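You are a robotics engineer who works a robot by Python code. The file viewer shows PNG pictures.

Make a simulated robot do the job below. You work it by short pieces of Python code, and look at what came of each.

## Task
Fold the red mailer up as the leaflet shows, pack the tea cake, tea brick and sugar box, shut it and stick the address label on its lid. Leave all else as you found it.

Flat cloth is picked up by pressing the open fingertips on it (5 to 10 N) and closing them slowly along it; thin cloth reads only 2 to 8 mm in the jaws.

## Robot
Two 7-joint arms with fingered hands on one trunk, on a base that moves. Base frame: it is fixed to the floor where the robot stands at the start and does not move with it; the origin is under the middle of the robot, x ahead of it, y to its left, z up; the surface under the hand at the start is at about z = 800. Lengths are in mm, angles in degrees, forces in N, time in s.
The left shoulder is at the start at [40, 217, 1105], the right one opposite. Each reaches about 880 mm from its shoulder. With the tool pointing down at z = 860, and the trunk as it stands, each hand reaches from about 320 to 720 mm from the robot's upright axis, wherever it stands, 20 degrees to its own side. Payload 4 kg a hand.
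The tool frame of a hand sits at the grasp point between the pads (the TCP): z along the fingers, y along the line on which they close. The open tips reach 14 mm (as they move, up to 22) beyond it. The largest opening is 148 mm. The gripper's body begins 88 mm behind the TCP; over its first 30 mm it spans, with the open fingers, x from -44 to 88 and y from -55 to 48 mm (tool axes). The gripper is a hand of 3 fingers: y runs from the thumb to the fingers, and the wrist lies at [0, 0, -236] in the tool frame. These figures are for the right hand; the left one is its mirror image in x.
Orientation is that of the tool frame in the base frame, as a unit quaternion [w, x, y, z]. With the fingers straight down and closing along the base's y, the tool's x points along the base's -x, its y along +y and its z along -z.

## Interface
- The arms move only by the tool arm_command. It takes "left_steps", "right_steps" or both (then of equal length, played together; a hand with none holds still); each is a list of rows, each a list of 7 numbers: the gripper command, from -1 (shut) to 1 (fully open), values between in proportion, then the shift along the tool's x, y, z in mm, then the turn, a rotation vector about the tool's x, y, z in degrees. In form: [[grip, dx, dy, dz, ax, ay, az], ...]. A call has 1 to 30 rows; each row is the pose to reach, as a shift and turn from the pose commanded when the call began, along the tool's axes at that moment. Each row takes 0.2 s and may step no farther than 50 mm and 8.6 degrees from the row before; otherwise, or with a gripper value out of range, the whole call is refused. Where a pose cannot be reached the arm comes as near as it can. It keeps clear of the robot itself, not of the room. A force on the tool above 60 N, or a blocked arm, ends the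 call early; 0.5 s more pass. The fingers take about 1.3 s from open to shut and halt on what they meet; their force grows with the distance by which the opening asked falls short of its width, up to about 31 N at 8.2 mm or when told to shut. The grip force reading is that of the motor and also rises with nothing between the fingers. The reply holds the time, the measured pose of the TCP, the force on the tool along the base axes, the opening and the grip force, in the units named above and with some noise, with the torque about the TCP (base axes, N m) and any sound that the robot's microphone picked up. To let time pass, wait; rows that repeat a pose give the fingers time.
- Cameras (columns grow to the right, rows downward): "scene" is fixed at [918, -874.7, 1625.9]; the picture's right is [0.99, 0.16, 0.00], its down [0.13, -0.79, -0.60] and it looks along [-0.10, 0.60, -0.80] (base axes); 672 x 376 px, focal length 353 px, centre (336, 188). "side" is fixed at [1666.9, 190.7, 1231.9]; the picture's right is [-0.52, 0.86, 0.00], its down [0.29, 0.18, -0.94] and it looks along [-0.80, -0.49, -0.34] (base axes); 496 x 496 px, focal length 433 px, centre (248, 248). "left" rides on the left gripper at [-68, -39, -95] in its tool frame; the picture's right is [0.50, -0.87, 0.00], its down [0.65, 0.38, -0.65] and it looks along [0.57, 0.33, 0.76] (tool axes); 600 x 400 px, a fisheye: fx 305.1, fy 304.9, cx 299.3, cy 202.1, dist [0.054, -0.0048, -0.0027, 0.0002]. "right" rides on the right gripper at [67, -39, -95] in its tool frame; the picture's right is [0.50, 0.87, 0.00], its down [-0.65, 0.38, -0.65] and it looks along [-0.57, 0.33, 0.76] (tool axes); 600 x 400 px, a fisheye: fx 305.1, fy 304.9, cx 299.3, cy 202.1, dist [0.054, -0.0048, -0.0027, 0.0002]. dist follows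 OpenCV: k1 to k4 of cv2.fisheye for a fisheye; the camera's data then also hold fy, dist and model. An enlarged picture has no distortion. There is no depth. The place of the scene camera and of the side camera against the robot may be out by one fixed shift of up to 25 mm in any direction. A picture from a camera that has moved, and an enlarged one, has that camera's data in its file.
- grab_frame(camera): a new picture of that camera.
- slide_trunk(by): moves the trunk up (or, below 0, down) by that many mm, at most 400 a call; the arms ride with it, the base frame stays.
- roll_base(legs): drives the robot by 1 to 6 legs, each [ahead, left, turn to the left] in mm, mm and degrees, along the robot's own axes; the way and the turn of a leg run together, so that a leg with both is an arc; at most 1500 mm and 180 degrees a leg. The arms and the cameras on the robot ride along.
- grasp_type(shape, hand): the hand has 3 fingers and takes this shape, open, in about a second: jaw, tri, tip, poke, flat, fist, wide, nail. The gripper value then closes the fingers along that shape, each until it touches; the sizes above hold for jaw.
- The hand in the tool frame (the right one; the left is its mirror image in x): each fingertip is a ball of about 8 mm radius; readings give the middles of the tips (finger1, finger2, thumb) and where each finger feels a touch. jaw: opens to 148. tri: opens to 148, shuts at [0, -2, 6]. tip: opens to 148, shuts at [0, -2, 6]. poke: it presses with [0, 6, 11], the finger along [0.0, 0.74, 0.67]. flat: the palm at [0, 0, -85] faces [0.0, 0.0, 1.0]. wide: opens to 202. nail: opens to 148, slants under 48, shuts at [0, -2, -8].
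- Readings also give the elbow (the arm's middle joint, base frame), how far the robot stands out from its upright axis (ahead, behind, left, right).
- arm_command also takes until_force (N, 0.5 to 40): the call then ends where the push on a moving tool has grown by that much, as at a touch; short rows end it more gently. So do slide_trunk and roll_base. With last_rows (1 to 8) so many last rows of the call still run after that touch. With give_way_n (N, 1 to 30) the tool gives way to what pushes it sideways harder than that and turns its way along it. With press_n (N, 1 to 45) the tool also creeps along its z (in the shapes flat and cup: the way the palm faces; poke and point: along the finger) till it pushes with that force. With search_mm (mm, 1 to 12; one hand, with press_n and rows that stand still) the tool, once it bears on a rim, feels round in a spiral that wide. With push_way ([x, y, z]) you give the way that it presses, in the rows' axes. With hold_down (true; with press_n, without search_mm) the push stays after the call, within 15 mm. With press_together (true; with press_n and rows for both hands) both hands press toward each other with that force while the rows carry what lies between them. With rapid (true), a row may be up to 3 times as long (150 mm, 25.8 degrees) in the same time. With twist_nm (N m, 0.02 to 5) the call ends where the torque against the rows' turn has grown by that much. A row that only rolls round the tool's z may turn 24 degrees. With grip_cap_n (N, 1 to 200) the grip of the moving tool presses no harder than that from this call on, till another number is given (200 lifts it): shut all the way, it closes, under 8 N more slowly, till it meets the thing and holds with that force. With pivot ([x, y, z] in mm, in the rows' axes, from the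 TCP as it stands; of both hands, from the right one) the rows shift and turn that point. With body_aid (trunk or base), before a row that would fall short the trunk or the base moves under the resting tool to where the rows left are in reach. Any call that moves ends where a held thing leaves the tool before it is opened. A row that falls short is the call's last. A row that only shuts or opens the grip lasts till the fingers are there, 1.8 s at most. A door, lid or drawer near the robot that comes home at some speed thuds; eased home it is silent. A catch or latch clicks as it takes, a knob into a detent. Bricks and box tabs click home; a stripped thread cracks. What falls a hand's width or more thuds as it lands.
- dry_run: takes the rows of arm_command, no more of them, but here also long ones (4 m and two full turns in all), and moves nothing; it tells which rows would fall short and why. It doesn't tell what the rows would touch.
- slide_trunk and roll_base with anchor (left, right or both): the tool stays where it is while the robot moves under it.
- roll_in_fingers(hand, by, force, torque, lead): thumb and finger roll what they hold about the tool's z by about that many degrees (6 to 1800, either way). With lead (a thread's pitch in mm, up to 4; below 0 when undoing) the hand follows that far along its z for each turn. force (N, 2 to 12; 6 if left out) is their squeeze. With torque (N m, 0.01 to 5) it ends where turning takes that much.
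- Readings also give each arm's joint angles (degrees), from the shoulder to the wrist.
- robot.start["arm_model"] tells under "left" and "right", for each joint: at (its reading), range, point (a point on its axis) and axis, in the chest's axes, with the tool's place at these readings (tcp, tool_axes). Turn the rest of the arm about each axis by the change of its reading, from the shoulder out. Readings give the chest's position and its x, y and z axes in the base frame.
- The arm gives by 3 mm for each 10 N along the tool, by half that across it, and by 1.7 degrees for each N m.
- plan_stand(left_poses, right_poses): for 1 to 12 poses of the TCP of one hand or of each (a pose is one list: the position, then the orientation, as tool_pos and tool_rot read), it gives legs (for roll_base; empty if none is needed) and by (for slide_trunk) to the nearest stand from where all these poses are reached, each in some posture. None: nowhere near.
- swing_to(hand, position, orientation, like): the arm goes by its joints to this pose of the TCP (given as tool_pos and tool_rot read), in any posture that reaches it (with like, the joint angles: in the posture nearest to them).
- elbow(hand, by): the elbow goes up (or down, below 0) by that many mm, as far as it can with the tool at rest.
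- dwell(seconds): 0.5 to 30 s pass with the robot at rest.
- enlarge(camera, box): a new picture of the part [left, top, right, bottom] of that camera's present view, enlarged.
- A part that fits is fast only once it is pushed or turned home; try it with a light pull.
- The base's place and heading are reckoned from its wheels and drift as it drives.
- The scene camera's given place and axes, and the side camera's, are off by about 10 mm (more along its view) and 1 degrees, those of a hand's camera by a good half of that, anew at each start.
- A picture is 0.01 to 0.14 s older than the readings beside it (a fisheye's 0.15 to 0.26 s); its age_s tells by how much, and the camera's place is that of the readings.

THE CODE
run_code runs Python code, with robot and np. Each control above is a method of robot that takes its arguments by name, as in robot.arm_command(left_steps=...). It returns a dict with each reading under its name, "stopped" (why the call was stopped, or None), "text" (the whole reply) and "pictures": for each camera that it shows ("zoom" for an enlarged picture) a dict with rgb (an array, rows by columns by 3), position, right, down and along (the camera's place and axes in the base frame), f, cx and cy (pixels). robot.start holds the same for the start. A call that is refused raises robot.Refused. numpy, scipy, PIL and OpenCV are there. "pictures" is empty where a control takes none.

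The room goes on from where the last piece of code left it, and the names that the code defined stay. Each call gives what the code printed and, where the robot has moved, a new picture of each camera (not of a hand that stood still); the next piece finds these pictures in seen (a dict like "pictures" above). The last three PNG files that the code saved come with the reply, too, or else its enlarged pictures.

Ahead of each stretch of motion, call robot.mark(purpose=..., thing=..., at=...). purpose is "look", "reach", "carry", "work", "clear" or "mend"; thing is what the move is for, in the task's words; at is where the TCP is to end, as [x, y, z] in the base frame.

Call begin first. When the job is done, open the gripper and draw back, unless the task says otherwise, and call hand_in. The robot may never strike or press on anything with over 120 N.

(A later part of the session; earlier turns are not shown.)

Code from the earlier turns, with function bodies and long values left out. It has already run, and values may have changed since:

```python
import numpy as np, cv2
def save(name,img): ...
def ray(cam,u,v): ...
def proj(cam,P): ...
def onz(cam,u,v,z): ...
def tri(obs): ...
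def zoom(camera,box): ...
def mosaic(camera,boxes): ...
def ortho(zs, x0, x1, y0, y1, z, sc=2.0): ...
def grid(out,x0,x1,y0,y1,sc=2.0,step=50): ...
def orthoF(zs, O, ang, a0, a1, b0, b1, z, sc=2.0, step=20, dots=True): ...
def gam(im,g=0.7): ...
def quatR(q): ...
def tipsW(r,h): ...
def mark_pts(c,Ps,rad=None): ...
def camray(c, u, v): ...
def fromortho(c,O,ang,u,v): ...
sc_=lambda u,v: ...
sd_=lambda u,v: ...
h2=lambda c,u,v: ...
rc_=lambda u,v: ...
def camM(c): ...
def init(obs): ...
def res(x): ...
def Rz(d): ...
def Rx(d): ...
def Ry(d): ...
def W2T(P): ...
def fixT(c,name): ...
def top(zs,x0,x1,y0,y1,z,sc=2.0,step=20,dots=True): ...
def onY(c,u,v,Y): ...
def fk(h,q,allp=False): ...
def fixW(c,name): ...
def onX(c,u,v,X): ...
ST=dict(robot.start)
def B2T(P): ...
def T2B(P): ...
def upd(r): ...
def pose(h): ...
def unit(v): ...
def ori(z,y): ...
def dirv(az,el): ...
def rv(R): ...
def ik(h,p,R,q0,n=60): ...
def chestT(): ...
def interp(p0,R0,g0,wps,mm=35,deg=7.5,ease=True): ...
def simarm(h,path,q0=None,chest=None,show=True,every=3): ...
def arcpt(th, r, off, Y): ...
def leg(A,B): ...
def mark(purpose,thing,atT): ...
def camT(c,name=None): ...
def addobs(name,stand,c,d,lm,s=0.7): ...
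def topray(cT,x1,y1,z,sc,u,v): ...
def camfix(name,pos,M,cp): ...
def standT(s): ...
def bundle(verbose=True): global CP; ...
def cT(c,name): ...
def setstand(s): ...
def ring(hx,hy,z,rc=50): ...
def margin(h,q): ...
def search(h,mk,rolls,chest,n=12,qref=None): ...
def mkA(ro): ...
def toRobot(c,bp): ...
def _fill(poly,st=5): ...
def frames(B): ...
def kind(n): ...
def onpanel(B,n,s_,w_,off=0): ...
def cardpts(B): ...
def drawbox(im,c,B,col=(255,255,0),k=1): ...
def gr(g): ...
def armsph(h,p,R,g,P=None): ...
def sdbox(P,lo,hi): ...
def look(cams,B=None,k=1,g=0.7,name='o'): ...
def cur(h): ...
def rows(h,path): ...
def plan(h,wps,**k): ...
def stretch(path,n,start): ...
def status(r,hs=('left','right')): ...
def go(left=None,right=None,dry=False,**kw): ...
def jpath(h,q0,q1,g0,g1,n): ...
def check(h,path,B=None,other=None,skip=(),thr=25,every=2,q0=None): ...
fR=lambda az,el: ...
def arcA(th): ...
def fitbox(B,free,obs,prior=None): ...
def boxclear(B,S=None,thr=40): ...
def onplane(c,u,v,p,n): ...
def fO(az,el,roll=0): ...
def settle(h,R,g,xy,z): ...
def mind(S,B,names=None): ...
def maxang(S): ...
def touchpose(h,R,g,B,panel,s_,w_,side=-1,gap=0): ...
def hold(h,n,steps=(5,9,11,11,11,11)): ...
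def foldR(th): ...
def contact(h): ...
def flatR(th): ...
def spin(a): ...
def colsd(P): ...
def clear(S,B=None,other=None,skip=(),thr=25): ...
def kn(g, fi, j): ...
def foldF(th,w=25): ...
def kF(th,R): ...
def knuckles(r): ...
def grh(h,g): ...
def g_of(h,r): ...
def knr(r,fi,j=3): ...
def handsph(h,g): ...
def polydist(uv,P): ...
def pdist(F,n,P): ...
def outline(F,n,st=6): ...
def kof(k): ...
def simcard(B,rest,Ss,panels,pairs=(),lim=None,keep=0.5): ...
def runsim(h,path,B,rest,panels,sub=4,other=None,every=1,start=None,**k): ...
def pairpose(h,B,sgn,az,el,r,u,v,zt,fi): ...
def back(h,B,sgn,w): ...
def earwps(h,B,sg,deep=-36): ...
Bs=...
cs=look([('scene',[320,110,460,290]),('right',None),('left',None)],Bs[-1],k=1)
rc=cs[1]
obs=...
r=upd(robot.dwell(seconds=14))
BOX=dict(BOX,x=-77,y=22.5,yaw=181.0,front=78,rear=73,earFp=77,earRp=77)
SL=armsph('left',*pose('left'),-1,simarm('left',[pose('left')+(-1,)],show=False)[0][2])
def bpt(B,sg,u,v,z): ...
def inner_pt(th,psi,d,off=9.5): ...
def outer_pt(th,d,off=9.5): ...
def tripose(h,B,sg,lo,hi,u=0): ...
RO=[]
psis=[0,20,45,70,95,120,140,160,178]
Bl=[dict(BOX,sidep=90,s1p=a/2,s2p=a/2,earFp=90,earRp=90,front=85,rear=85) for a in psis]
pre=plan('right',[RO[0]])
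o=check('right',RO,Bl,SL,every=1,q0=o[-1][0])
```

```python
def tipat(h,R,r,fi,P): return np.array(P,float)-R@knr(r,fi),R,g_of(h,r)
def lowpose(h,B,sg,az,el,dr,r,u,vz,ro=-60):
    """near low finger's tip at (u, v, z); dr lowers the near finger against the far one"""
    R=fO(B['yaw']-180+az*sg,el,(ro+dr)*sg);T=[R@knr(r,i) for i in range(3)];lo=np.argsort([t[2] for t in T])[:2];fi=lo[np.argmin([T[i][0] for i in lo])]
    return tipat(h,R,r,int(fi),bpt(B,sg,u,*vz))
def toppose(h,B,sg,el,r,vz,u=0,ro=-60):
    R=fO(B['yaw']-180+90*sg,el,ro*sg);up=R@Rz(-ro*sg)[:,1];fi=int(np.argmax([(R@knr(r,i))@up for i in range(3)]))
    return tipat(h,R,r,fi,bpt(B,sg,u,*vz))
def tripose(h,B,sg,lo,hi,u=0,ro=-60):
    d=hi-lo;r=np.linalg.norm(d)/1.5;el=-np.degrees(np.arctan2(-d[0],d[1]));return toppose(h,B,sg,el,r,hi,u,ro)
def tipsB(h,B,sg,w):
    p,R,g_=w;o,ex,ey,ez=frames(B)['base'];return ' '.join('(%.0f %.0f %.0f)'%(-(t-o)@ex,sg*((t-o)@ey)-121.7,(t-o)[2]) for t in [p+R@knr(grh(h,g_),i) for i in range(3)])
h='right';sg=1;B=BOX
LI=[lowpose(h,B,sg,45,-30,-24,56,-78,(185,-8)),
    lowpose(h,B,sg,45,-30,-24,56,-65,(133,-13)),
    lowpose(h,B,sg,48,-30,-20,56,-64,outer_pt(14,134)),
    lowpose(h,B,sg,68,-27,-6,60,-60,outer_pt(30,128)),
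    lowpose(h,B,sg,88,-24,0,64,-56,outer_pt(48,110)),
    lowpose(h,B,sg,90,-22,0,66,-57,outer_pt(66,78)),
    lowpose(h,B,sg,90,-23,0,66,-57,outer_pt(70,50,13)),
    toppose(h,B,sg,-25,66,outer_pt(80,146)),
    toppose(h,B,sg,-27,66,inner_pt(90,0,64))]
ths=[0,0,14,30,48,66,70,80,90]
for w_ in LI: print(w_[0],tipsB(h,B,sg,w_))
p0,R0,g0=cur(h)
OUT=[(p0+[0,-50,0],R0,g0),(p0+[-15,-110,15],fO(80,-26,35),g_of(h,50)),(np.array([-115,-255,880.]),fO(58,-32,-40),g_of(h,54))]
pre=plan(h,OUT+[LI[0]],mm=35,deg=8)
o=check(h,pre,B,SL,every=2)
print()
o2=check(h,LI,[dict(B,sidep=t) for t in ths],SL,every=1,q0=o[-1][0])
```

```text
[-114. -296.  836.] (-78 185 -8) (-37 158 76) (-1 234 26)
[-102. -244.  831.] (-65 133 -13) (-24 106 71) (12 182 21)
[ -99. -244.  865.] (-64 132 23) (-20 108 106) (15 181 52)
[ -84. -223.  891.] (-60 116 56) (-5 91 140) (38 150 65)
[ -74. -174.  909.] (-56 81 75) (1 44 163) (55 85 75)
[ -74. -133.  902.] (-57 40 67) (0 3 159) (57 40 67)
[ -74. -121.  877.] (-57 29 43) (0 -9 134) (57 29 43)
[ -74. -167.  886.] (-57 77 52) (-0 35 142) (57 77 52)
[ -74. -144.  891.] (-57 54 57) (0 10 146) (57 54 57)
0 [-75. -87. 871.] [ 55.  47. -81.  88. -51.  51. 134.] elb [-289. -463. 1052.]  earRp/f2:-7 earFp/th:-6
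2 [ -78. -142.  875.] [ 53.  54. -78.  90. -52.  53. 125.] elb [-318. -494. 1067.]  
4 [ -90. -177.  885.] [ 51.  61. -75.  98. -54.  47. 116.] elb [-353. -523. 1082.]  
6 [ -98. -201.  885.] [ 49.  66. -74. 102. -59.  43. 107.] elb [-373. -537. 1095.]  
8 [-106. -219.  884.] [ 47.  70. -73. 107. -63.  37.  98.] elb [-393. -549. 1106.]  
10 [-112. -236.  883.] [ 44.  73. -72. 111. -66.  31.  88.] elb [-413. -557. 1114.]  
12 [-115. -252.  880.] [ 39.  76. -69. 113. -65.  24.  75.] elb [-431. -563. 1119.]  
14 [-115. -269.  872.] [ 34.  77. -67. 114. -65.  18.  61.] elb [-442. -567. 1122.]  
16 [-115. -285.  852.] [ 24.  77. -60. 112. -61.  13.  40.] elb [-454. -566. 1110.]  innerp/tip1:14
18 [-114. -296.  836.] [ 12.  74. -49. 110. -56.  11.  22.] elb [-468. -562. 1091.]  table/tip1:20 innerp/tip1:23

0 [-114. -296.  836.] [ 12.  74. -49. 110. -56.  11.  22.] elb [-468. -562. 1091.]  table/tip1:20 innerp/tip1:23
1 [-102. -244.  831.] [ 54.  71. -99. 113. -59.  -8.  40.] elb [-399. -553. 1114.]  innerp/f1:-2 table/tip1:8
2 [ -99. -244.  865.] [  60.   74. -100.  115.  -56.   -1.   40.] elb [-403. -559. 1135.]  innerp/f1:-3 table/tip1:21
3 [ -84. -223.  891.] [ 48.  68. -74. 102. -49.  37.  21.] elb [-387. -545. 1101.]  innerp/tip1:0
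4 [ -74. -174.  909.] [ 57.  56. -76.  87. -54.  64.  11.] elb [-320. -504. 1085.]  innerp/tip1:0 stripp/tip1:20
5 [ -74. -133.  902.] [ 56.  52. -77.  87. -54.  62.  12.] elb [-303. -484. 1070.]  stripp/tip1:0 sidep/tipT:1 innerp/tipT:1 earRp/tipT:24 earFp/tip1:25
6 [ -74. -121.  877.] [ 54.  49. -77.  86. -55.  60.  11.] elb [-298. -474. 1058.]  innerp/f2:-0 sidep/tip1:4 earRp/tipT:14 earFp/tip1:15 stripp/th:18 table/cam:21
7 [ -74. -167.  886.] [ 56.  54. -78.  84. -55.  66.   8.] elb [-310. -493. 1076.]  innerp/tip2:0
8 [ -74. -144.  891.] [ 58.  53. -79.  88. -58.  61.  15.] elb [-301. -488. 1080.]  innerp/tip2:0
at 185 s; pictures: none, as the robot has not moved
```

```python
def toppose(h,B,sg,el,r,vz,u=0,ro=-60,az=90):
    R=fO(B['yaw']-180+az*sg,el,ro*sg);up=R@Rz(-ro*sg)[:,1];fi=int(np.argmax([(R@knr(r,i))@up for i in range(3)]))
    return tipat(h,R,r,fi,bpt(B,sg,u,*vz))
def tripose(h,B,sg,lo,hi,u=0,ro=-60):
    d=hi-lo;r=np.linalg.norm(d)/1.5;el=-np.degrees(np.arctan2(-d[0],d[1]));return toppose(h,B,sg,el,r,hi,u,ro)
LI=[toppose(h,B,sg,-24,36,(152,-12),-100,az=32),
    toppose(h,B,sg,-24,36,(136,-17),-64,az=32),
    toppose(h,B,sg,-24,36,outer_pt(12,138),-64,az=32),
    toppose(h,B,sg,-24,38,outer_pt(30,140),-63,az=38),
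    toppose(h,B,sg,-26,46,outer_pt(48,142),-52,az=55),
    toppose(h,B,sg,-27,56,outer_pt(66,144),-28,az=76),
    toppose(h,B,sg,-27,64,outer_pt(80,145),-6,az=87),
    toppose(h,B,sg,-27,66,inner_pt(90,0,64),0)]
ths=[0,0,12,30,48,66,80,90]
for w_ in LI: print(w_[0],tipsB(h,B,sg,w_))
OUT=[(p0+[0,-48,0],R0,g0),(p0+[-22,-105,14],fO(76,-26,35),g_of(h,44)),(np.array([-150,-252,850.]),fO(48,-26,-25),g_of(h,38))]
pre=plan(h,OUT+LI[:2],mm=35,deg=8)
o=check(h,pre,B,SL,every=2)
print()
li=interp(*LI[1],LI[2:],mm=18,deg=7)
Bs=runsim(h,li,B,dict(sidep=0,s1p=0,s2p=0),['sidep','stripp','innerp'],start=LI[1],every=2)
o2=check(h,li,Bs,SL,every=1,q0=o[-1][0])
RO=[toppose(h,B,sg,-27,66,inner_pt(90,20,63)),toppose(h,B,sg,-31,66,inner_pt(90,45,60))]+[tripose(h,B,sg,outer_pt(90,dl),inner_pt(90,psi,d)) for psi,d,dl in[(70,56,40),(95,52,38),(120,48,38),(140,46,38),(160,44,36),(178,42,35)]]
print()
o3=check(h,RO,Bl[1:],SL,every=1,q0=o2[-1][0])
```

```text
[-189. -264.  759.] (-135 137 -61) (-100 152 -12) (-102 190 -61)
[-153. -247.  754.] (-99 121 -66) (-64 136 -17) (-66 174 -66)
[-153. -248.  790.] (-99 122 -30) (-64 137 19) (-66 175 -30)
[-152. -239.  831.] (-102 114 10) (-63 126 62) (-61 166 10)
[-139. -223.  862.] (-102 104 37) (-52 102 99) (-37 150 37)
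[-109. -197.  882.] (-84 93 53) (-28 67 128) (10 116 53)
[ -81. -168.  888.] (-64 75 56) (-6 35 141) (47 81 56)
[ -74. -144.  891.] (-57 54 57) (0 10 146) (57 54 57)
0 [-75. -87. 871.] [ 55.  47. -81.  88. -51.  51. 135.] elb [-289. -463. 1052.]  earFp/th:-7 earRp/f2:-6
2 [ -79. -138.  875.] [ 53.  54. -78.  92. -52.  50. 128.] elb [-320. -496. 1066.]  earFp/tipT:23 earRp/tip2:24
4 [ -97. -171.  884.] [ 49.  63. -76. 103. -54.  38. 123.] elb [-363. -528. 1084.]  
6 [-112. -200.  881.] [ 45.  69. -75. 110. -58.  28. 117.] elb [-396. -547. 1099.]  
8 [-126. -227.  872.] [ 38.  74. -72. 115. -59.  17. 106.] elb [-427. -560. 1109.]  innerp/tipT:23
10 [-142. -246.  858.] [ 20.  76. -60. 118. -53.   7.  88.] elb [-460. -565. 1103.]  innerp/tipT:13 table/tipT:21
12 [-160. -256.  833.] [ -1.  74. -44. 120. -56.  -2.  74.] elb [-493. -561. 1081.]  innerp/tipT:14 table/tipT:22
14 [-183. -263.  779.] [-15.  65. -36. 115. -72.  -9.  69.] elb [-533. -541. 1033.]  innerp/tip2:10
16 [-169. -255.  755.] [-11.  60. -40. 111. -70. -13.  58.] elb [-529. -523. 1003.]  innerp/f2:6 table/tip2:23
17 [-153. -247.  754.] [ -6.  59. -45. 110. -63. -14.  53.] elb [-511. -521.  999.]  innerp/f2:-6 table/tip2:6

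0 [-153. -248.  764.] r36 {'sidep': 6, 's1p': 3, 's2p': 3} innerp/f2(66,81,-1)
2 [-153. -248.  799.] r36 {'sidep': 12, 's1p': 9, 's2p': 9} innerp/f2(72,78,-1)
4 [-152. -239.  832.] r38 {'sidep': 11, 's1p': 20, 's2p': 22} innerp/f2(72,68,-1)
6 [-142. -227.  858.] r45 {'sidep': 8, 's1p': 11, 's2p': 12}
8 [-126. -212.  874.] r51 {'sidep': 11, 's1p': 12, 's2p': 13} innerp/tipT(62,15,-1)
10 [-104. -193.  883.] r57 {'sidep': 18, 's1p': 17, 's2p': 17} innerp/tip1(29,80,+1)
12 [ -81. -167.  889.] r64 {'sidep': -23, 's1p': 54, 's2p': 60} innerp/tipT(81,-47,-1)
14 [ -74. -144.  891.] r66 {'sidep': -20, 's1p': 62, 's2p': 68} innerp/tipT(80,-57,-1)
0 [-153. -248.  764.] [ -4.  61. -47. 112. -59. -16.  51.] elb [-506. -527. 1009.]  innerp/f2:-0 table/tip2:6
1 [-153. -248.  782.] [ -2.  64. -50. 115. -54. -18.  49.] elb [-500. -536. 1024.]  innerp/f2:0 table/tipT:8
2 [-153. -248.  799.] [ -0.  67. -51. 118. -50. -19.  48.] elb [-494. -544. 1040.]  innerp/f2:0 table/tipT:7
3 [-153. -244.  817.] [  3.  69. -53. 120. -48. -17.  46.] elb [-487. -550. 1055.]  innerp/f2:0 table/tipT:5
4 [-152. -239.  832.] [  6.  72. -54. 122. -46. -14.  44.] elb [-481. -555. 1068.]  innerp/f2:0 table/tipT:8
5 [-148. -233.  846.] [ 12.  73. -56. 120. -47.  -4.  41.] elb [-470. -559. 1081.]  innerp/tip2:17 table/tipT:17
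6 [-142. -227.  858.] [ 20.  74. -61. 118. -49.   6.  39.] elb [-455. -560. 1091.]  innerp/tipT:9
7 [-135. -219.  866.] [ 27.  73. -63. 115. -52.  17.  37.] elb [-441. -558. 1091.]  innerp/tipT:0
8 [-126. -212.  874.] [ 32.  70. -63. 111. -55.  28.  33.] elb [-423. -552. 1086.]  innerp/tipT:0
9 [-115. -203.  879.] [ 37.  67. -64. 105. -58.  40.  29.] elb [-401. -542. 1079.]  innerp/tipT:0
10 [-104. -193.  883.] [ 42.  63. -64. 100. -61.  49.  25.] elb [-378. -530. 1072.]  innerp/tip1:0 stripp/tip1:21
11 [ -91. -181.  886.] [ 46.  59. -66.  95. -63.  57.  22.] elb [-353. -515. 1065.]  innerp/tipT:0
12 [ -81. -167.  889.] [ 49.  55. -67.  90. -65.  63.  18.] elb [-330. -500. 1062.]  innerp/tipT:-0
13 [ -75. -151.  890.] [ 51.  52. -68.  88. -66.  65.  18.] elb [-316. -489. 1059.]  innerp/tipT:-0
14 [ -74. -144.  891.] [ 52.  51. -68.  88. -67.  65.  18.] elb [-310. -484. 1058.]  innerp/tipT:-0

0 [ -75. -121.  889.] [ 52.  49. -69.  90. -68.  62.  22.] elb [-303. -476. 1053.]  innerp/tip2:0 sidep/tip1:22 earFp/tip1:24 earRp/tipT:24
1 [ -75. -100.  878.] [ 54.  48. -72.  92. -73.  59.  30.] elb [-291. -466. 1055.]  innerp/tip2:0 sidep/tip1:3 earFp/tip1:6 earRp/tipT:6 front/tip1:20 rear/tipT:20 stripp/f1:23
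2 [-75. -92. 868.] [ 62.  46. -81.  96. -86.  57.  46.] elb [-268. -458. 1080.]  sidep/tipT:0 innerp/tip2:0 earRp/tipT:3 earFp/tip1:3 front/tip1:21 rear/tipT:21 stripp/f1:23
3 [-75. -90. 860.] [  70.   43.  -89.   99. -100.   61.   61.] elb [-240. -441. 1108.]  innerp/tip2:0 sidep/tip1:0 earRp/tipT:3 earFp/tip1:3 stripp/f1:22
4 [-75. -90. 853.] [  77.   37.  -96.  101. -111.   69.   72.] elb [-212. -412. 1134.]  innerp/tip2:0 sidep/tipT:0 earFp/tip1:3 earRp/tipT:3 stripp/f1:18
5 [-75. -92. 849.] [  82.   31. -102.  100. -117.   77.   77.] elb [-190. -380. 1154.]  innerp/tip2:0 sidep/tip1:0 earFp/tip1:3 earRp/tipT:3 stripp/f1:15
6 [-75. -96. 844.] [  85.   27. -106.   99. -120.   83.   79.] elb [-176. -353. 1166.]  innerp/tip2:0 sidep/tipT:0 earRp/tipT:3 earFp/tip1:3 stripp/f1:14
7 [-75. -99. 842.] [  87.   23. -109.   97. -122.   87.   80.] elb [-167. -331. 1175.]  sidep/tip1:0 innerp/tip2:0 earRp/tipT:3 earFp/tip1:3 stripp/f1:12 base/tip2:24
at 185 s; pictures: none, as the robot has not moved
```

```python
def fpose(h,B,sg,az,el,ro,r,u,vz,fi=1): return tipat(h,fO(B['yaw']-180+az*sg,el,ro*sg),r,fi,bpt(B,sg,u,*vz))
LI=[fpose(h,B,sg,55,-10,-5,64,-88,(172,-14)),
    fpose(h,B,sg,55,-10,-8,64,-63,(130,-16)),
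    fpose(h,B,sg,55,-12,-14,64,-62,outer_pt(14,132)),
    fpose(h,B,sg,57,-16,-24,64,-58,outer_pt(32,136)),
    fpose(h,B,sg,64,-22,-38,64,-48,outer_pt(50,140)),
    fpose(h,B,sg,78,-26,-52,65,-26,outer_pt(67,144)),
    fpose(h,B,sg,88,-27,-59,66,-6,outer_pt(80,145)),
    fpose(h,B,sg,90,-27,-60,66,0,inner_pt(90,0,64))]
for w_ in LI: print(w_[0],tipsB(h,B,sg,w_))
OUT=[(p0+[0,-48,0],R0,g0),(p0+[-28,-108,16],fO(79,-21,46),g_of(h,50)),(np.array([-178,-250,858.]),fO(64,-14,16),g_of(h,60))]
pre=plan(h,OUT+LI[:2],mm=30,deg=8)
o=check(h,pre,B,SL,every=1)
print()
li=interp(*LI[1],LI[2:],mm=18,deg=7)
Bs=runsim(h,li,B,dict(sidep=0),['sidep','stripp','innerp'],start=LI[1],every=1,keep=0.4)
o2=check(h,li,Bs,SL,every=1,q0=o[-1][0])
```

```text
[-210. -254.  752.] (-179 110 -24) (-88 172 -14) (-136 159 -113)
[-185. -213.  748.] (-154 69 -31) (-63 130 -16) (-107 121 -117)
[-181. -217.  782.] (-153 73 -4) (-62 130 23) (-100 131 -82)
[-173. -218.  817.] (-150 76 21) (-58 120 64) (-84 140 -42)
[-155. -212.  850.] (-138 82 38) (-48 97 101) (-52 141 -1)
[-115. -196.  875.] (-102 89 49) (-26 65 129) (6 119 35)
[ -82. -169.  887.] (-66 77 54) (-6 35 141) (48 82 52)
[ -74. -144.  891.] (-57 54 57) (0 10 146) (57 54 57)
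0 [-75. -83. 871.] [ 55.  47. -81.  88. -51.  50. 135.] elb [-288. -462. 1052.]  earRp/f2:-7 earFp/th:-6
1 [ -75. -112.  871.] [ 54.  49. -80.  87. -50.  55. 131.] elb [-298. -473. 1056.]  earFp/tipT:-2 earRp/tip2:-0
2 [ -82. -140.  877.] [ 51.  54. -77.  91. -49.  51. 127.] elb [-325. -497. 1062.]  earFp/tipT:24
3 [ -98. -166.  886.] [ 47.  60. -74.  97. -47.  46. 122.] elb [-357. -520. 1070.]  
4 [-115. -190.  885.] [ 40.  65. -69. 101. -43.  42. 112.] elb [-391. -537. 1075.]  
5 [-137. -217.  879.] [ 29.  70. -62. 104. -36.  40.  97.] elb [-427. -550. 1079.]  
6 [-160. -239.  870.] [ 16.  72. -53. 105. -27.  39.  78.] elb [-458. -558. 1082.]  
7 [-177. -250.  859.] [  4.  72. -45. 105. -18.  39.  60.] elb [-482. -558. 1075.]  
8 [-189. -252.  836.] [ -3.  70. -41. 104. -16.  39.  48.] elb [-498. -553. 1058.]  
9 [-201. -253.  799.] [ -8.  64. -38.  99. -17.  41.  38.] elb [-514. -538. 1028.]  innerp/tip2:18
10 [-208. -253.  765.] [-11.  59. -36.  93. -19.  45.  28.] elb [-527. -520.  998.]  innerp/tip2:12
11 [-209. -252.  751.] [-12.  55. -34.  90. -21.  47.  22.] elb [-534. -508.  983.]  innerp/tip2:17
12 [-194. -226.  748.] [ -8.  53. -36.  91. -22.  43.  23.] elb [-523. -497.  968.]  innerp/f2:6 table/tip2:14
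13 [-185. -213.  748.] [ -7.  52. -38.  91. -23.  40.  25.] elb [-517. -491.  961.]  innerp/f2:2 table/tip2:6

0 [-184. -215.  758.] r64 {'sidep': 4} innerp/f2(70,77,-1)
1 [-182. -217.  776.] r64 {'sidep': 11} innerp/f2(67,73,-1)
2 [-179. -218.  794.] r64 {'sidep': 20} innerp/tip2(50,61,-1)
3 [-175. -218.  812.] r64 {'sidep': 29} innerp/tip2(53,58,-1)
4 [-170. -217.  826.] r64 {'sidep': 37} innerp/tip2(55,56,-1)
5 [-163. -215.  839.] r64 {'sidep': 44} innerp/tip2(57,52,-1)
6 [-155. -212.  850.] r64 {'sidep': 50} innerp/tip2(58,48,-1)
7 [-145. -209.  858.] r64 {'sidep': 55} innerp/tip2(60,42,-1)
8 [-133. -205.  866.] r65 {'sidep': 60} innerp/tip2(61,36,-1)
9 [-121. -199.  872.] r65 {'sidep': 65} innerp/tip2(62,29,-1)
10 [-107. -191.  878.] r65 {'sidep': 70} innerp/tip2(62,21,-1)
11 [ -92. -181.  883.] r66 {'sidep': 75} innerp/tip2(63,11,-1)
12 [ -81. -168.  887.] r66 {'sidep': 81} innerp/tip2(63,5,-1)
13 [ -75. -151.  890.] r66 {'sidep': 87} innerp/tip2(63,0,-1)
14 [ -74. -144.  891.] r66 {'sidep': 90} innerp/tip2(64,0,-1)
0 [-184. -215.  758.] [ -7.  53. -37.  94. -23.  38.  25.] elb [-518. -498.  969.]  innerp/f2:0 table/tip2:6
1 [-182. -217.  776.] [ -8.  56. -36.  98. -23.  34.  26.] elb [-518. -509.  983.]  innerp/f2:0 table/tip2:14
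2 [-179. -218.  794.] [ -7.  59. -36. 102. -23.  31.  27.] elb [-513. -520.  999.]  innerp/tip2:0
3 [-175. -218.  812.] [ -4.  62. -38. 106. -25.  27.  28.] elb [-503. -532. 1017.]  innerp/tip2:0
4 [-170. -217.  826.] [  1.  65. -42. 108. -29.  26.  30.] elb [-489. -541. 1035.]  innerp/tip2:0 table/tipT:20
5 [-163. -215.  839.] [  8.  68. -47. 109. -34.  26.  33.] elb [-471. -547. 1051.]  innerp/tip2:0 table/tipT:8
6 [-155. -212.  850.] [ 16.  69. -53. 110. -41.  27.  36.] elb [-454. -550. 1064.]  table/tipT:-5 innerp/tip2:0
7 [-145. -209.  858.] [ 23.  69. -56. 108. -47.  33.  36.] elb [-437. -548. 1067.]  innerp/tip2:0 table/tipT:4
8 [-133. -205.  866.] [ 29.  67. -58. 105. -53.  40.  34.] elb [-419. -543. 1066.]  innerp/tip2:0 table/tipT:15
9 [-121. -199.  872.] [ 34.  65. -60. 102. -58.  47.  32.] elb [-399. -535. 1064.]  innerp/tip2:0 table/tipT:24
10 [-107. -191.  878.] [ 39.  62. -61.  98. -62.  54.  28.] elb [-377. -525. 1061.]  innerp/tip2:0
11 [ -92. -181.  883.] [ 44.  58. -63.  93. -65.  61.  23.] elb [-353. -511. 1056.]  innerp/tip2:0
12 [ -81. -168.  887.] [ 47.  54. -64.  89. -67.  66.  19.] elb [-330. -496. 1054.]  innerp/tip2:0
13 [ -75. -151.  890.] [ 49.  52. -65.  88. -69.  67.  19.] elb [-318. -486. 1052.]  innerp/tip2:0
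14 [ -74. -144.  891.] [ 50.  51. -65.  88. -69.  67.  19.] elb [-313. -482. 1051.]  innerp/tip2:0
at 185 s; pictures: none, as the robot has not moved
```

```python
def liftwps(h,B,sg):
    return [fpose(h,B,sg,55,-10,-5,64,-88,(172,-14)),
    fpose(h,B,sg,55,-10,-8,64,-63,(130,-16)),
    fpose(h,B,sg,55,-12,-13,64,-62,outer_pt(14,132)),
    fpose(h,B,sg,55,-16,-21,64,-60,outer_pt(32,136)),
    fpose(h,B,sg,56,-21,-30,64,-56,outer_pt(50,140)),
    fpose(h,B,sg,66,-25,-43,65,-42,outer_pt(66,144)),
    fpose(h,B,sg,82,-27,-55,66,-15,outer_pt(80,145)),
    fpose(h,B,sg,90,-27,-60,66,0,inner_pt(90,0,64))]
LI=liftwps(h,B,sg)
li=interp(*LI[1],LI[2:],mm=18,deg=7)
Bs=runsim(h,li,B,dict(sidep=0),['sidep','stripp','innerp'],start=LI[1],every=3,keep=0.4)
o2=check(h,li,Bs,SL,every=1,q0=o[-1][0])
pre=plan(h,OUT+LI[:1],mm=30,deg=8)
mark('reach','red mailer: right side wall',LI[0][0])
r=go(right=pre)
cs=look([('scene',[320,110,480,290]),('right',None),('side',[100,200,300,360])],BOX,k=2)
```

```text
0 [-184. -215.  758.] r64 {'sidep': 3} innerp/f2(70,76,-1)
3 [-179. -215.  809.] r64 {'sidep': 27} innerp/tip2(52,60,-1)
6 [-169. -200.  855.] r64 {'sidep': 51} innerp/tip2(58,55,-1)
9 [-143. -188.  877.] r65 {'sidep': 67} innerp/tip2(62,40,-1)
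12 [-104. -171.  886.] r66 {'sidep': 79} innerp/tip2(63,17,-1)
15 [ -74. -144.  891.] r66 {'sidep': 90} innerp/tip2(64,0,-1)
0 [-184. -215.  758.] [ -7.  53. -37.  94. -23.  38.  25.] elb [-517. -498.  969.]  innerp/f2:0 table/tip2:5
1 [-183. -217.  775.] [ -7.  56. -36.  98. -22.  35.  26.] elb [-518. -508.  982.]  innerp/f2:0 table/tip2:12
2 [-181. -217.  792.] [ -8.  58. -36. 102. -22.  30.  27.] elb [-516. -519.  996.]  innerp/tip2:0
3 [-179. -215.  809.] [ -7.  61. -37. 107. -23.  25.  29.] elb [-511. -529. 1012.]  innerp/tip2:0
4 [-176. -213.  825.] [ -4.  65. -39. 111. -24.  20.  32.] elb [-502. -539. 1030.]  innerp/tip2:-0
5 [-173. -206.  843.] [  1.  68. -44. 116. -26.  14.  36.] elb [-487. -548. 1050.]  innerp/tip2:0
6 [-169. -200.  855.] [ 11.  71. -53. 119. -29.  11.  40.] elb [-469. -554. 1069.]  innerp/tip2:0 table/tipT:19
7 [-162. -196.  864.] [ 22.  72. -62. 118. -35.  14.  42.] elb [-449. -556. 1082.]  innerp/tip2:0 table/tipT:12
8 [-153. -192.  871.] [ 32.  72. -69. 116. -42.  17.  45.] elb [-431. -555. 1091.]  innerp/tip2:0 table/tipT:15
9 [-143. -188.  877.] [ 38.  71. -73. 114. -48.  23.  45.] elb [-414. -552. 1094.]  innerp/tip2:0 table/tipT:23
10 [-131. -183.  880.] [ 42.  68. -73. 110. -51.  31.  40.] elb [-398. -545. 1089.]  innerp/tip2:0
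11 [-117. -177.  883.] [ 45.  65. -73. 105. -54.  39.  35.] elb [-379. -535. 1083.]  innerp/tip2:0
12 [-104. -171.  886.] [ 49.  62. -73. 100. -57.  47.  30.] elb [-357. -524. 1079.]  innerp/tip2:0
13 [ -91. -162.  888.] [ 52.  58. -73.  95. -59.  54.  24.] elb [-336. -510. 1075.]  innerp/tip2:0
14 [ -79. -149.  890.] [ 54.  54. -74.  90. -61.  60.  19.] elb [-315. -494. 1071.]  innerp/tip2:0
15 [ -74. -144.  891.] [ 55.  52. -74.  88. -62.  63.  17.] elb [-306. -487. 1070.]  innerp/tip2:0
t=188.6 stopped: None [] {}
  right p [-210. -252.  752.] z [ 55.  82. -17.] F [-0. -0. -0.] M [0.03, -0.01, -0.02] w 108.7 gf 0.0 q [-13.  56. -34.  90. -20.  47.  21.] elb [-534. -506.  984.]
at 189 s; pictures: scene, right, side, o0.png, o1.png, o2.png
```

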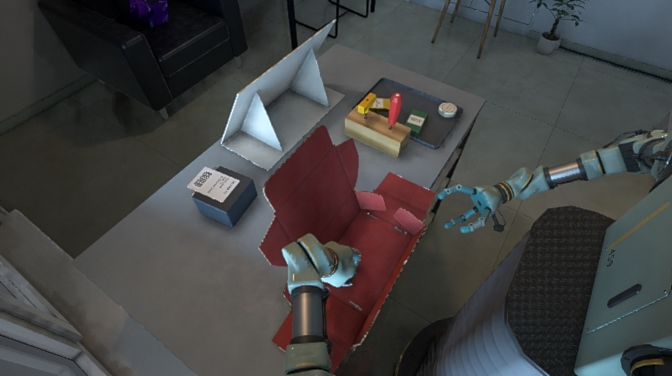

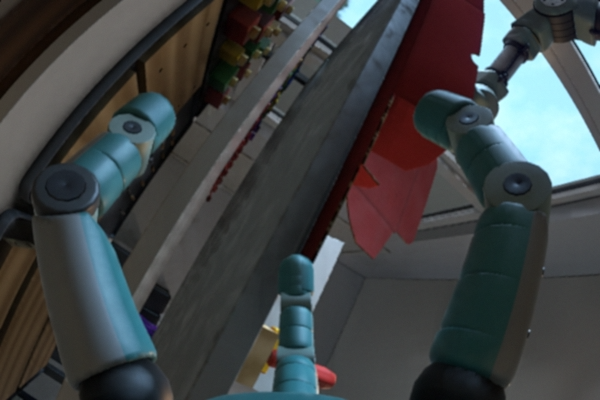

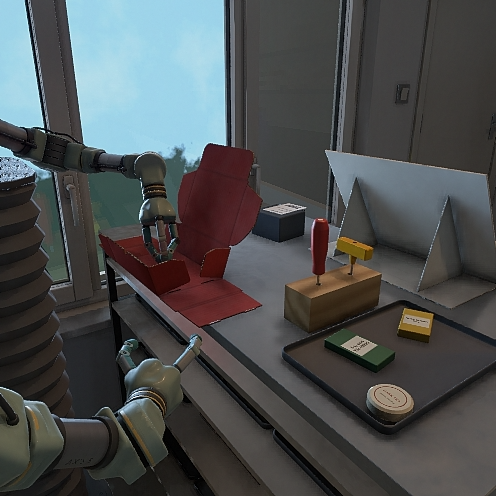

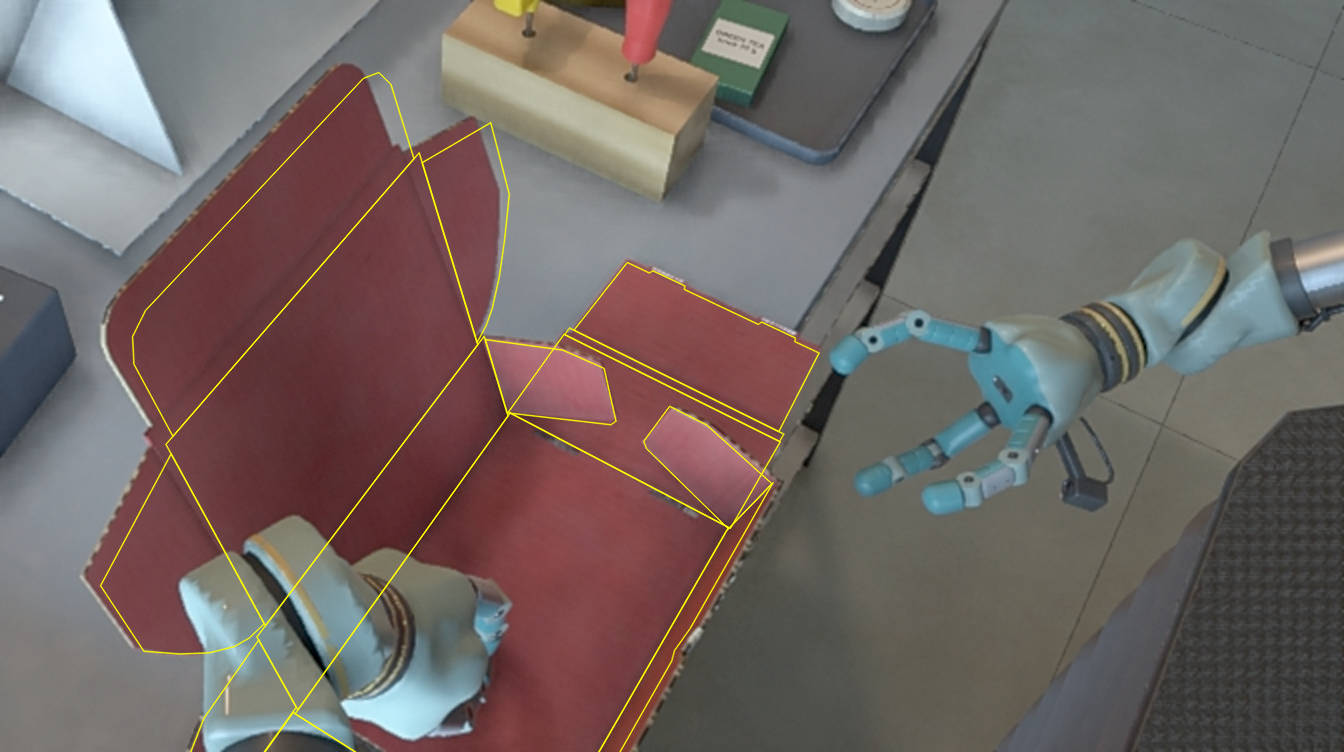

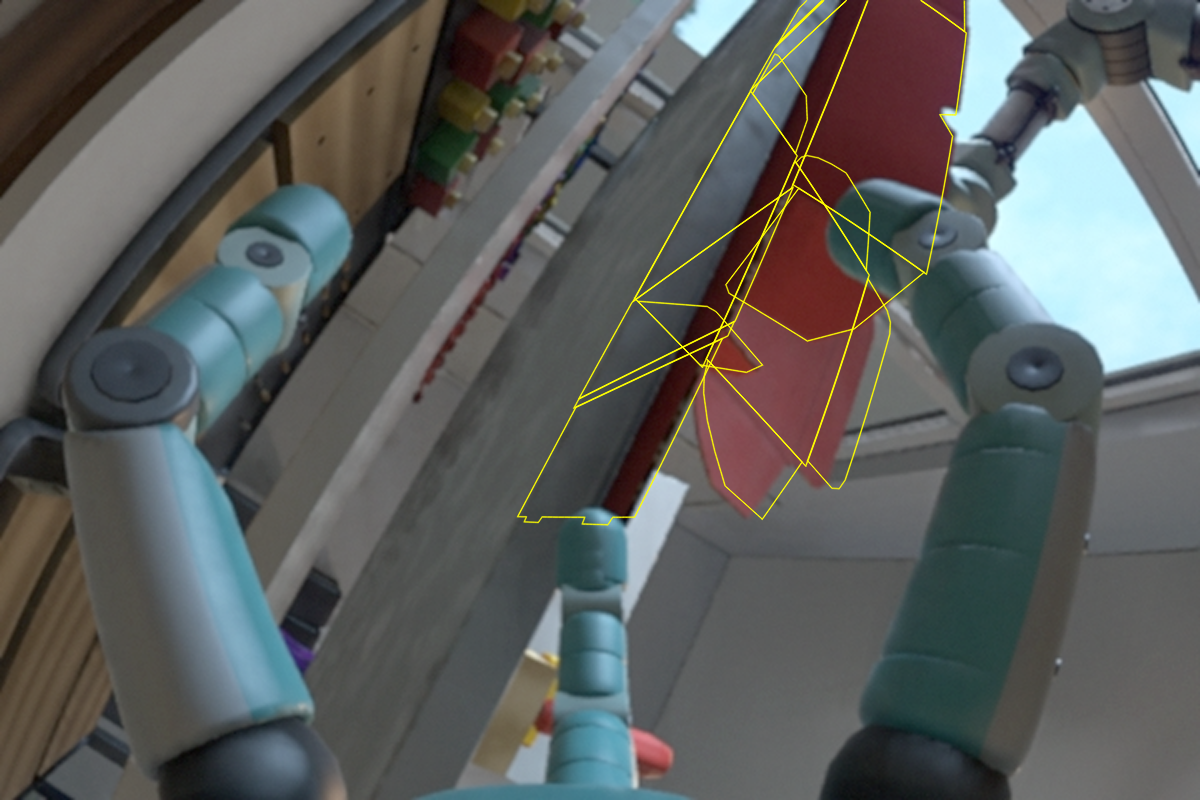

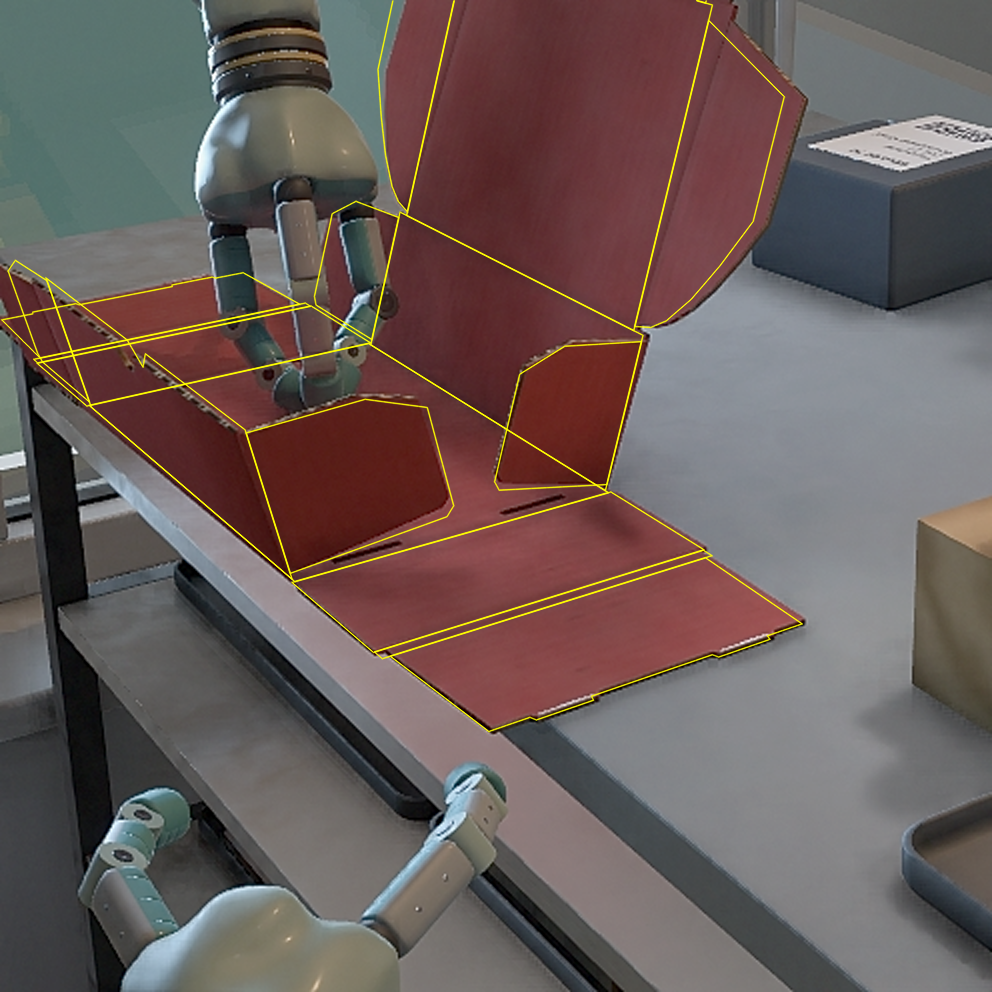

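```python
np.set_printoptions(precision=1)
cs=look([('side',[170,290,250,370]),('right',[250,150,400,330]),('scene',[400,160,470,220])],None,k=1,g=0.55)
def drawline(im,c,A,Bp,col):
    Q=np.linspace(A,Bp,40);Q=Q[((Q-c['position'])@c['along'])>10];cv2.polylines(im,[(proj(c,Q)*16).astype(np.int32)],False,col,1,cv2.LINE_AA,4)
for i,c in enumerate(cs):
    im=drawbox(gam(c['raw']['rgb'],0.55),c,BOX)
    drawline(im,c,[-122,-400,800],[-122,0,800],(0,255,0));drawline(im,c,[-122,-400,765],[-122,0,765],(0,255,255))
    save('o%d.png'%i,cv2.resize(im,None,fx=1.5,fy=1.5))
```

```text
at 189 s; pictures: o0.png, o1.png, o2.png
```

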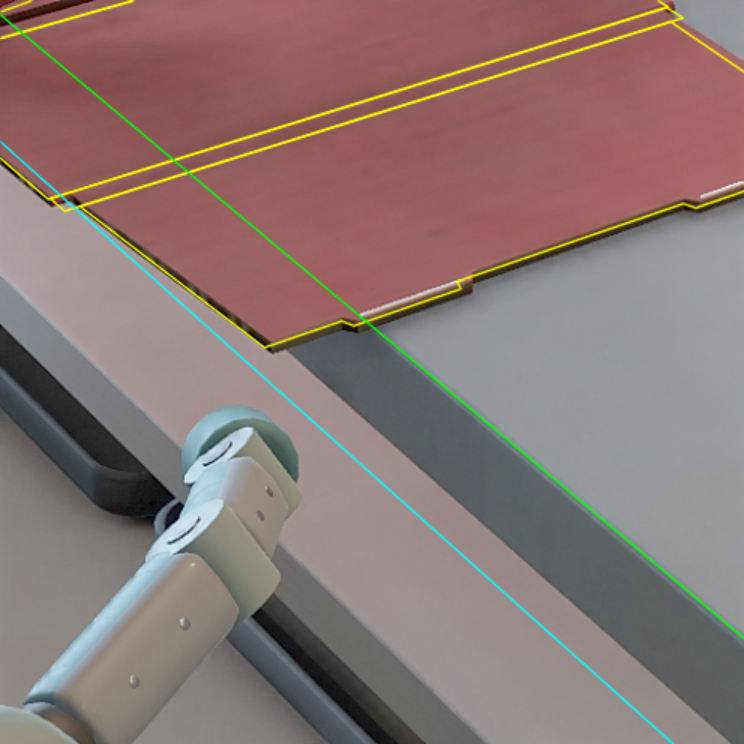

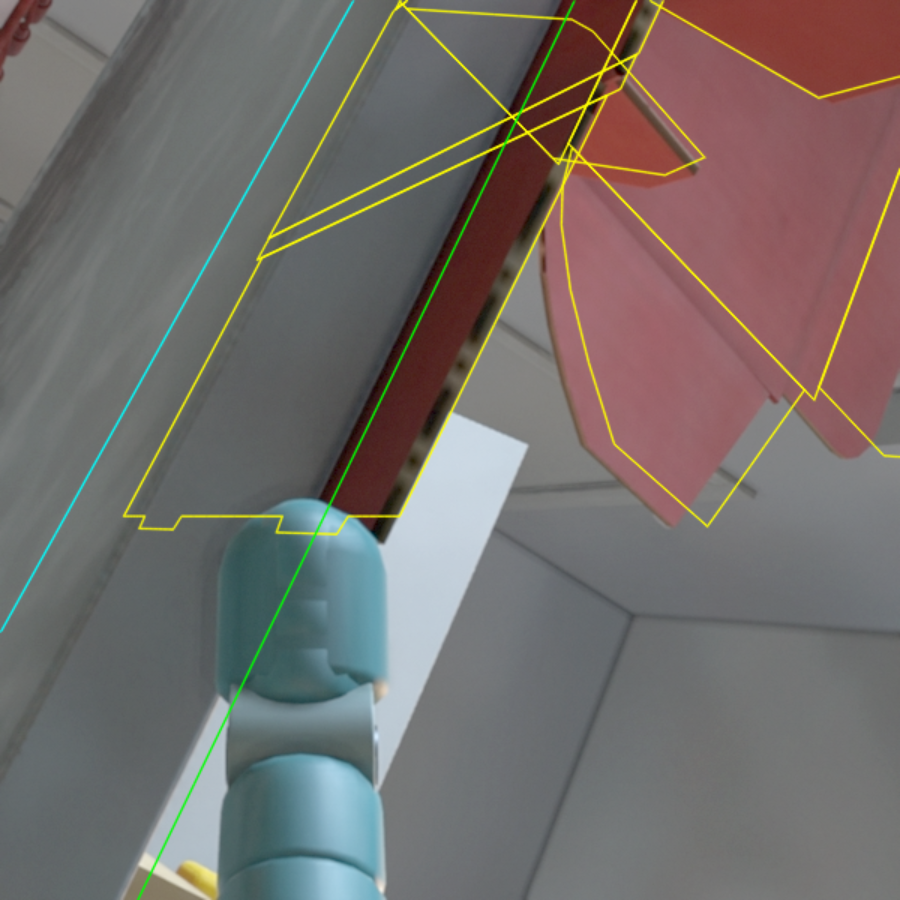

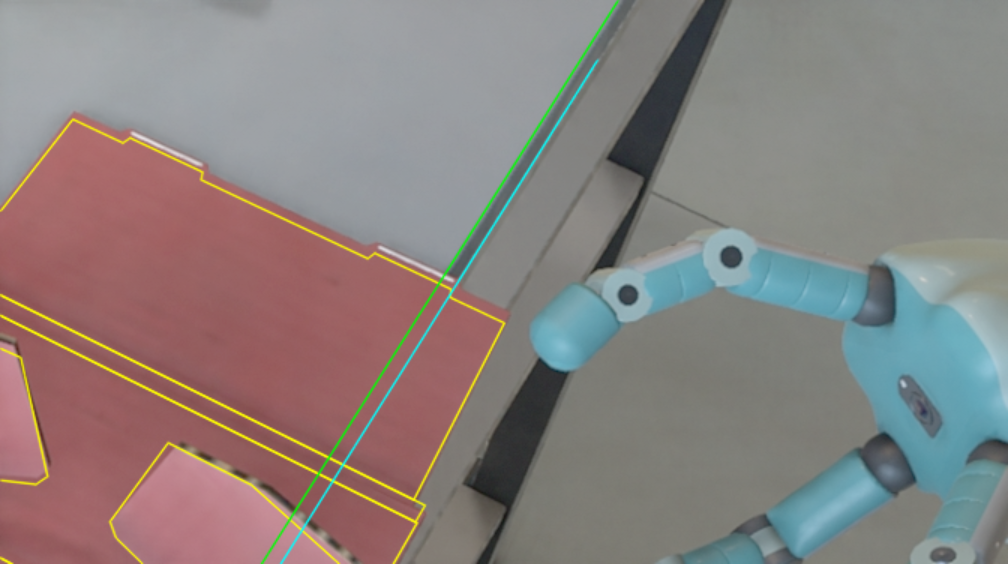

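```python
BOX=dict(BOX,front=77,rear=70)
B=BOX;LI=liftwps(h,B,sg)
pa=plan(h,LI[1:],mm=17,deg=7)
for w_ in pa[:6]: print(tipsB(h,B,sg,w_))
mark('work','red mailer: right side wall up',LI[-1][0])
r=go(right=pa)
status(r,['left'])
B1=dict(BOX,sidep=90,earFp=90,earRp=90)
cs=look([('scene',[320,110,480,290]),('left',None),('side',[100,180,300,360])],B1,k=2)
```

```text
(-172 97 -26) (-80 159 -16) (-128 147 -115)
(-162 79 -29) (-70 141 -17) (-116 130 -117)
(-155 70 -31) (-64 131 -16) (-109 121 -117)
(-154 70 -27) (-62 130 -9) (-105 123 -111)
(-154 72 -9) (-62 131 13) (-103 128 -90)
(-153 72 5) (-62 128 33) (-99 132 -71)
t=192.8 stopped: None [] {'right_touch': [None, [-58.5, 39.2, 14.8], None]}
  right p [ -73.1 -142.8  891.9] z [ -1.  89. -45.] F [-0.2  0.2  0.2] M [0.05, -0.02, 0.04] w 116.1 gf 0.0 q [ 56.  53. -75.  89. -60.  61.  17.] elb [-306. -491. 1074.]
t=192.8 stopped: None [] {'right_touch': [None, [-58.5, 39.2, 14.8], None]}
  left p [-65.   64.6 817.8] z [-12. -50. -86.] F [ 1.2  3.9 21.4] M [0.0, -0.01, 0.02] w 0.0 gf 31.0 q [  60.   32.  -76.   88. -113.   81.   34.] elb [-230.  385. 1051.]
at 193 s; pictures: scene, right, side, o0.png, o1.png, o2.png
```

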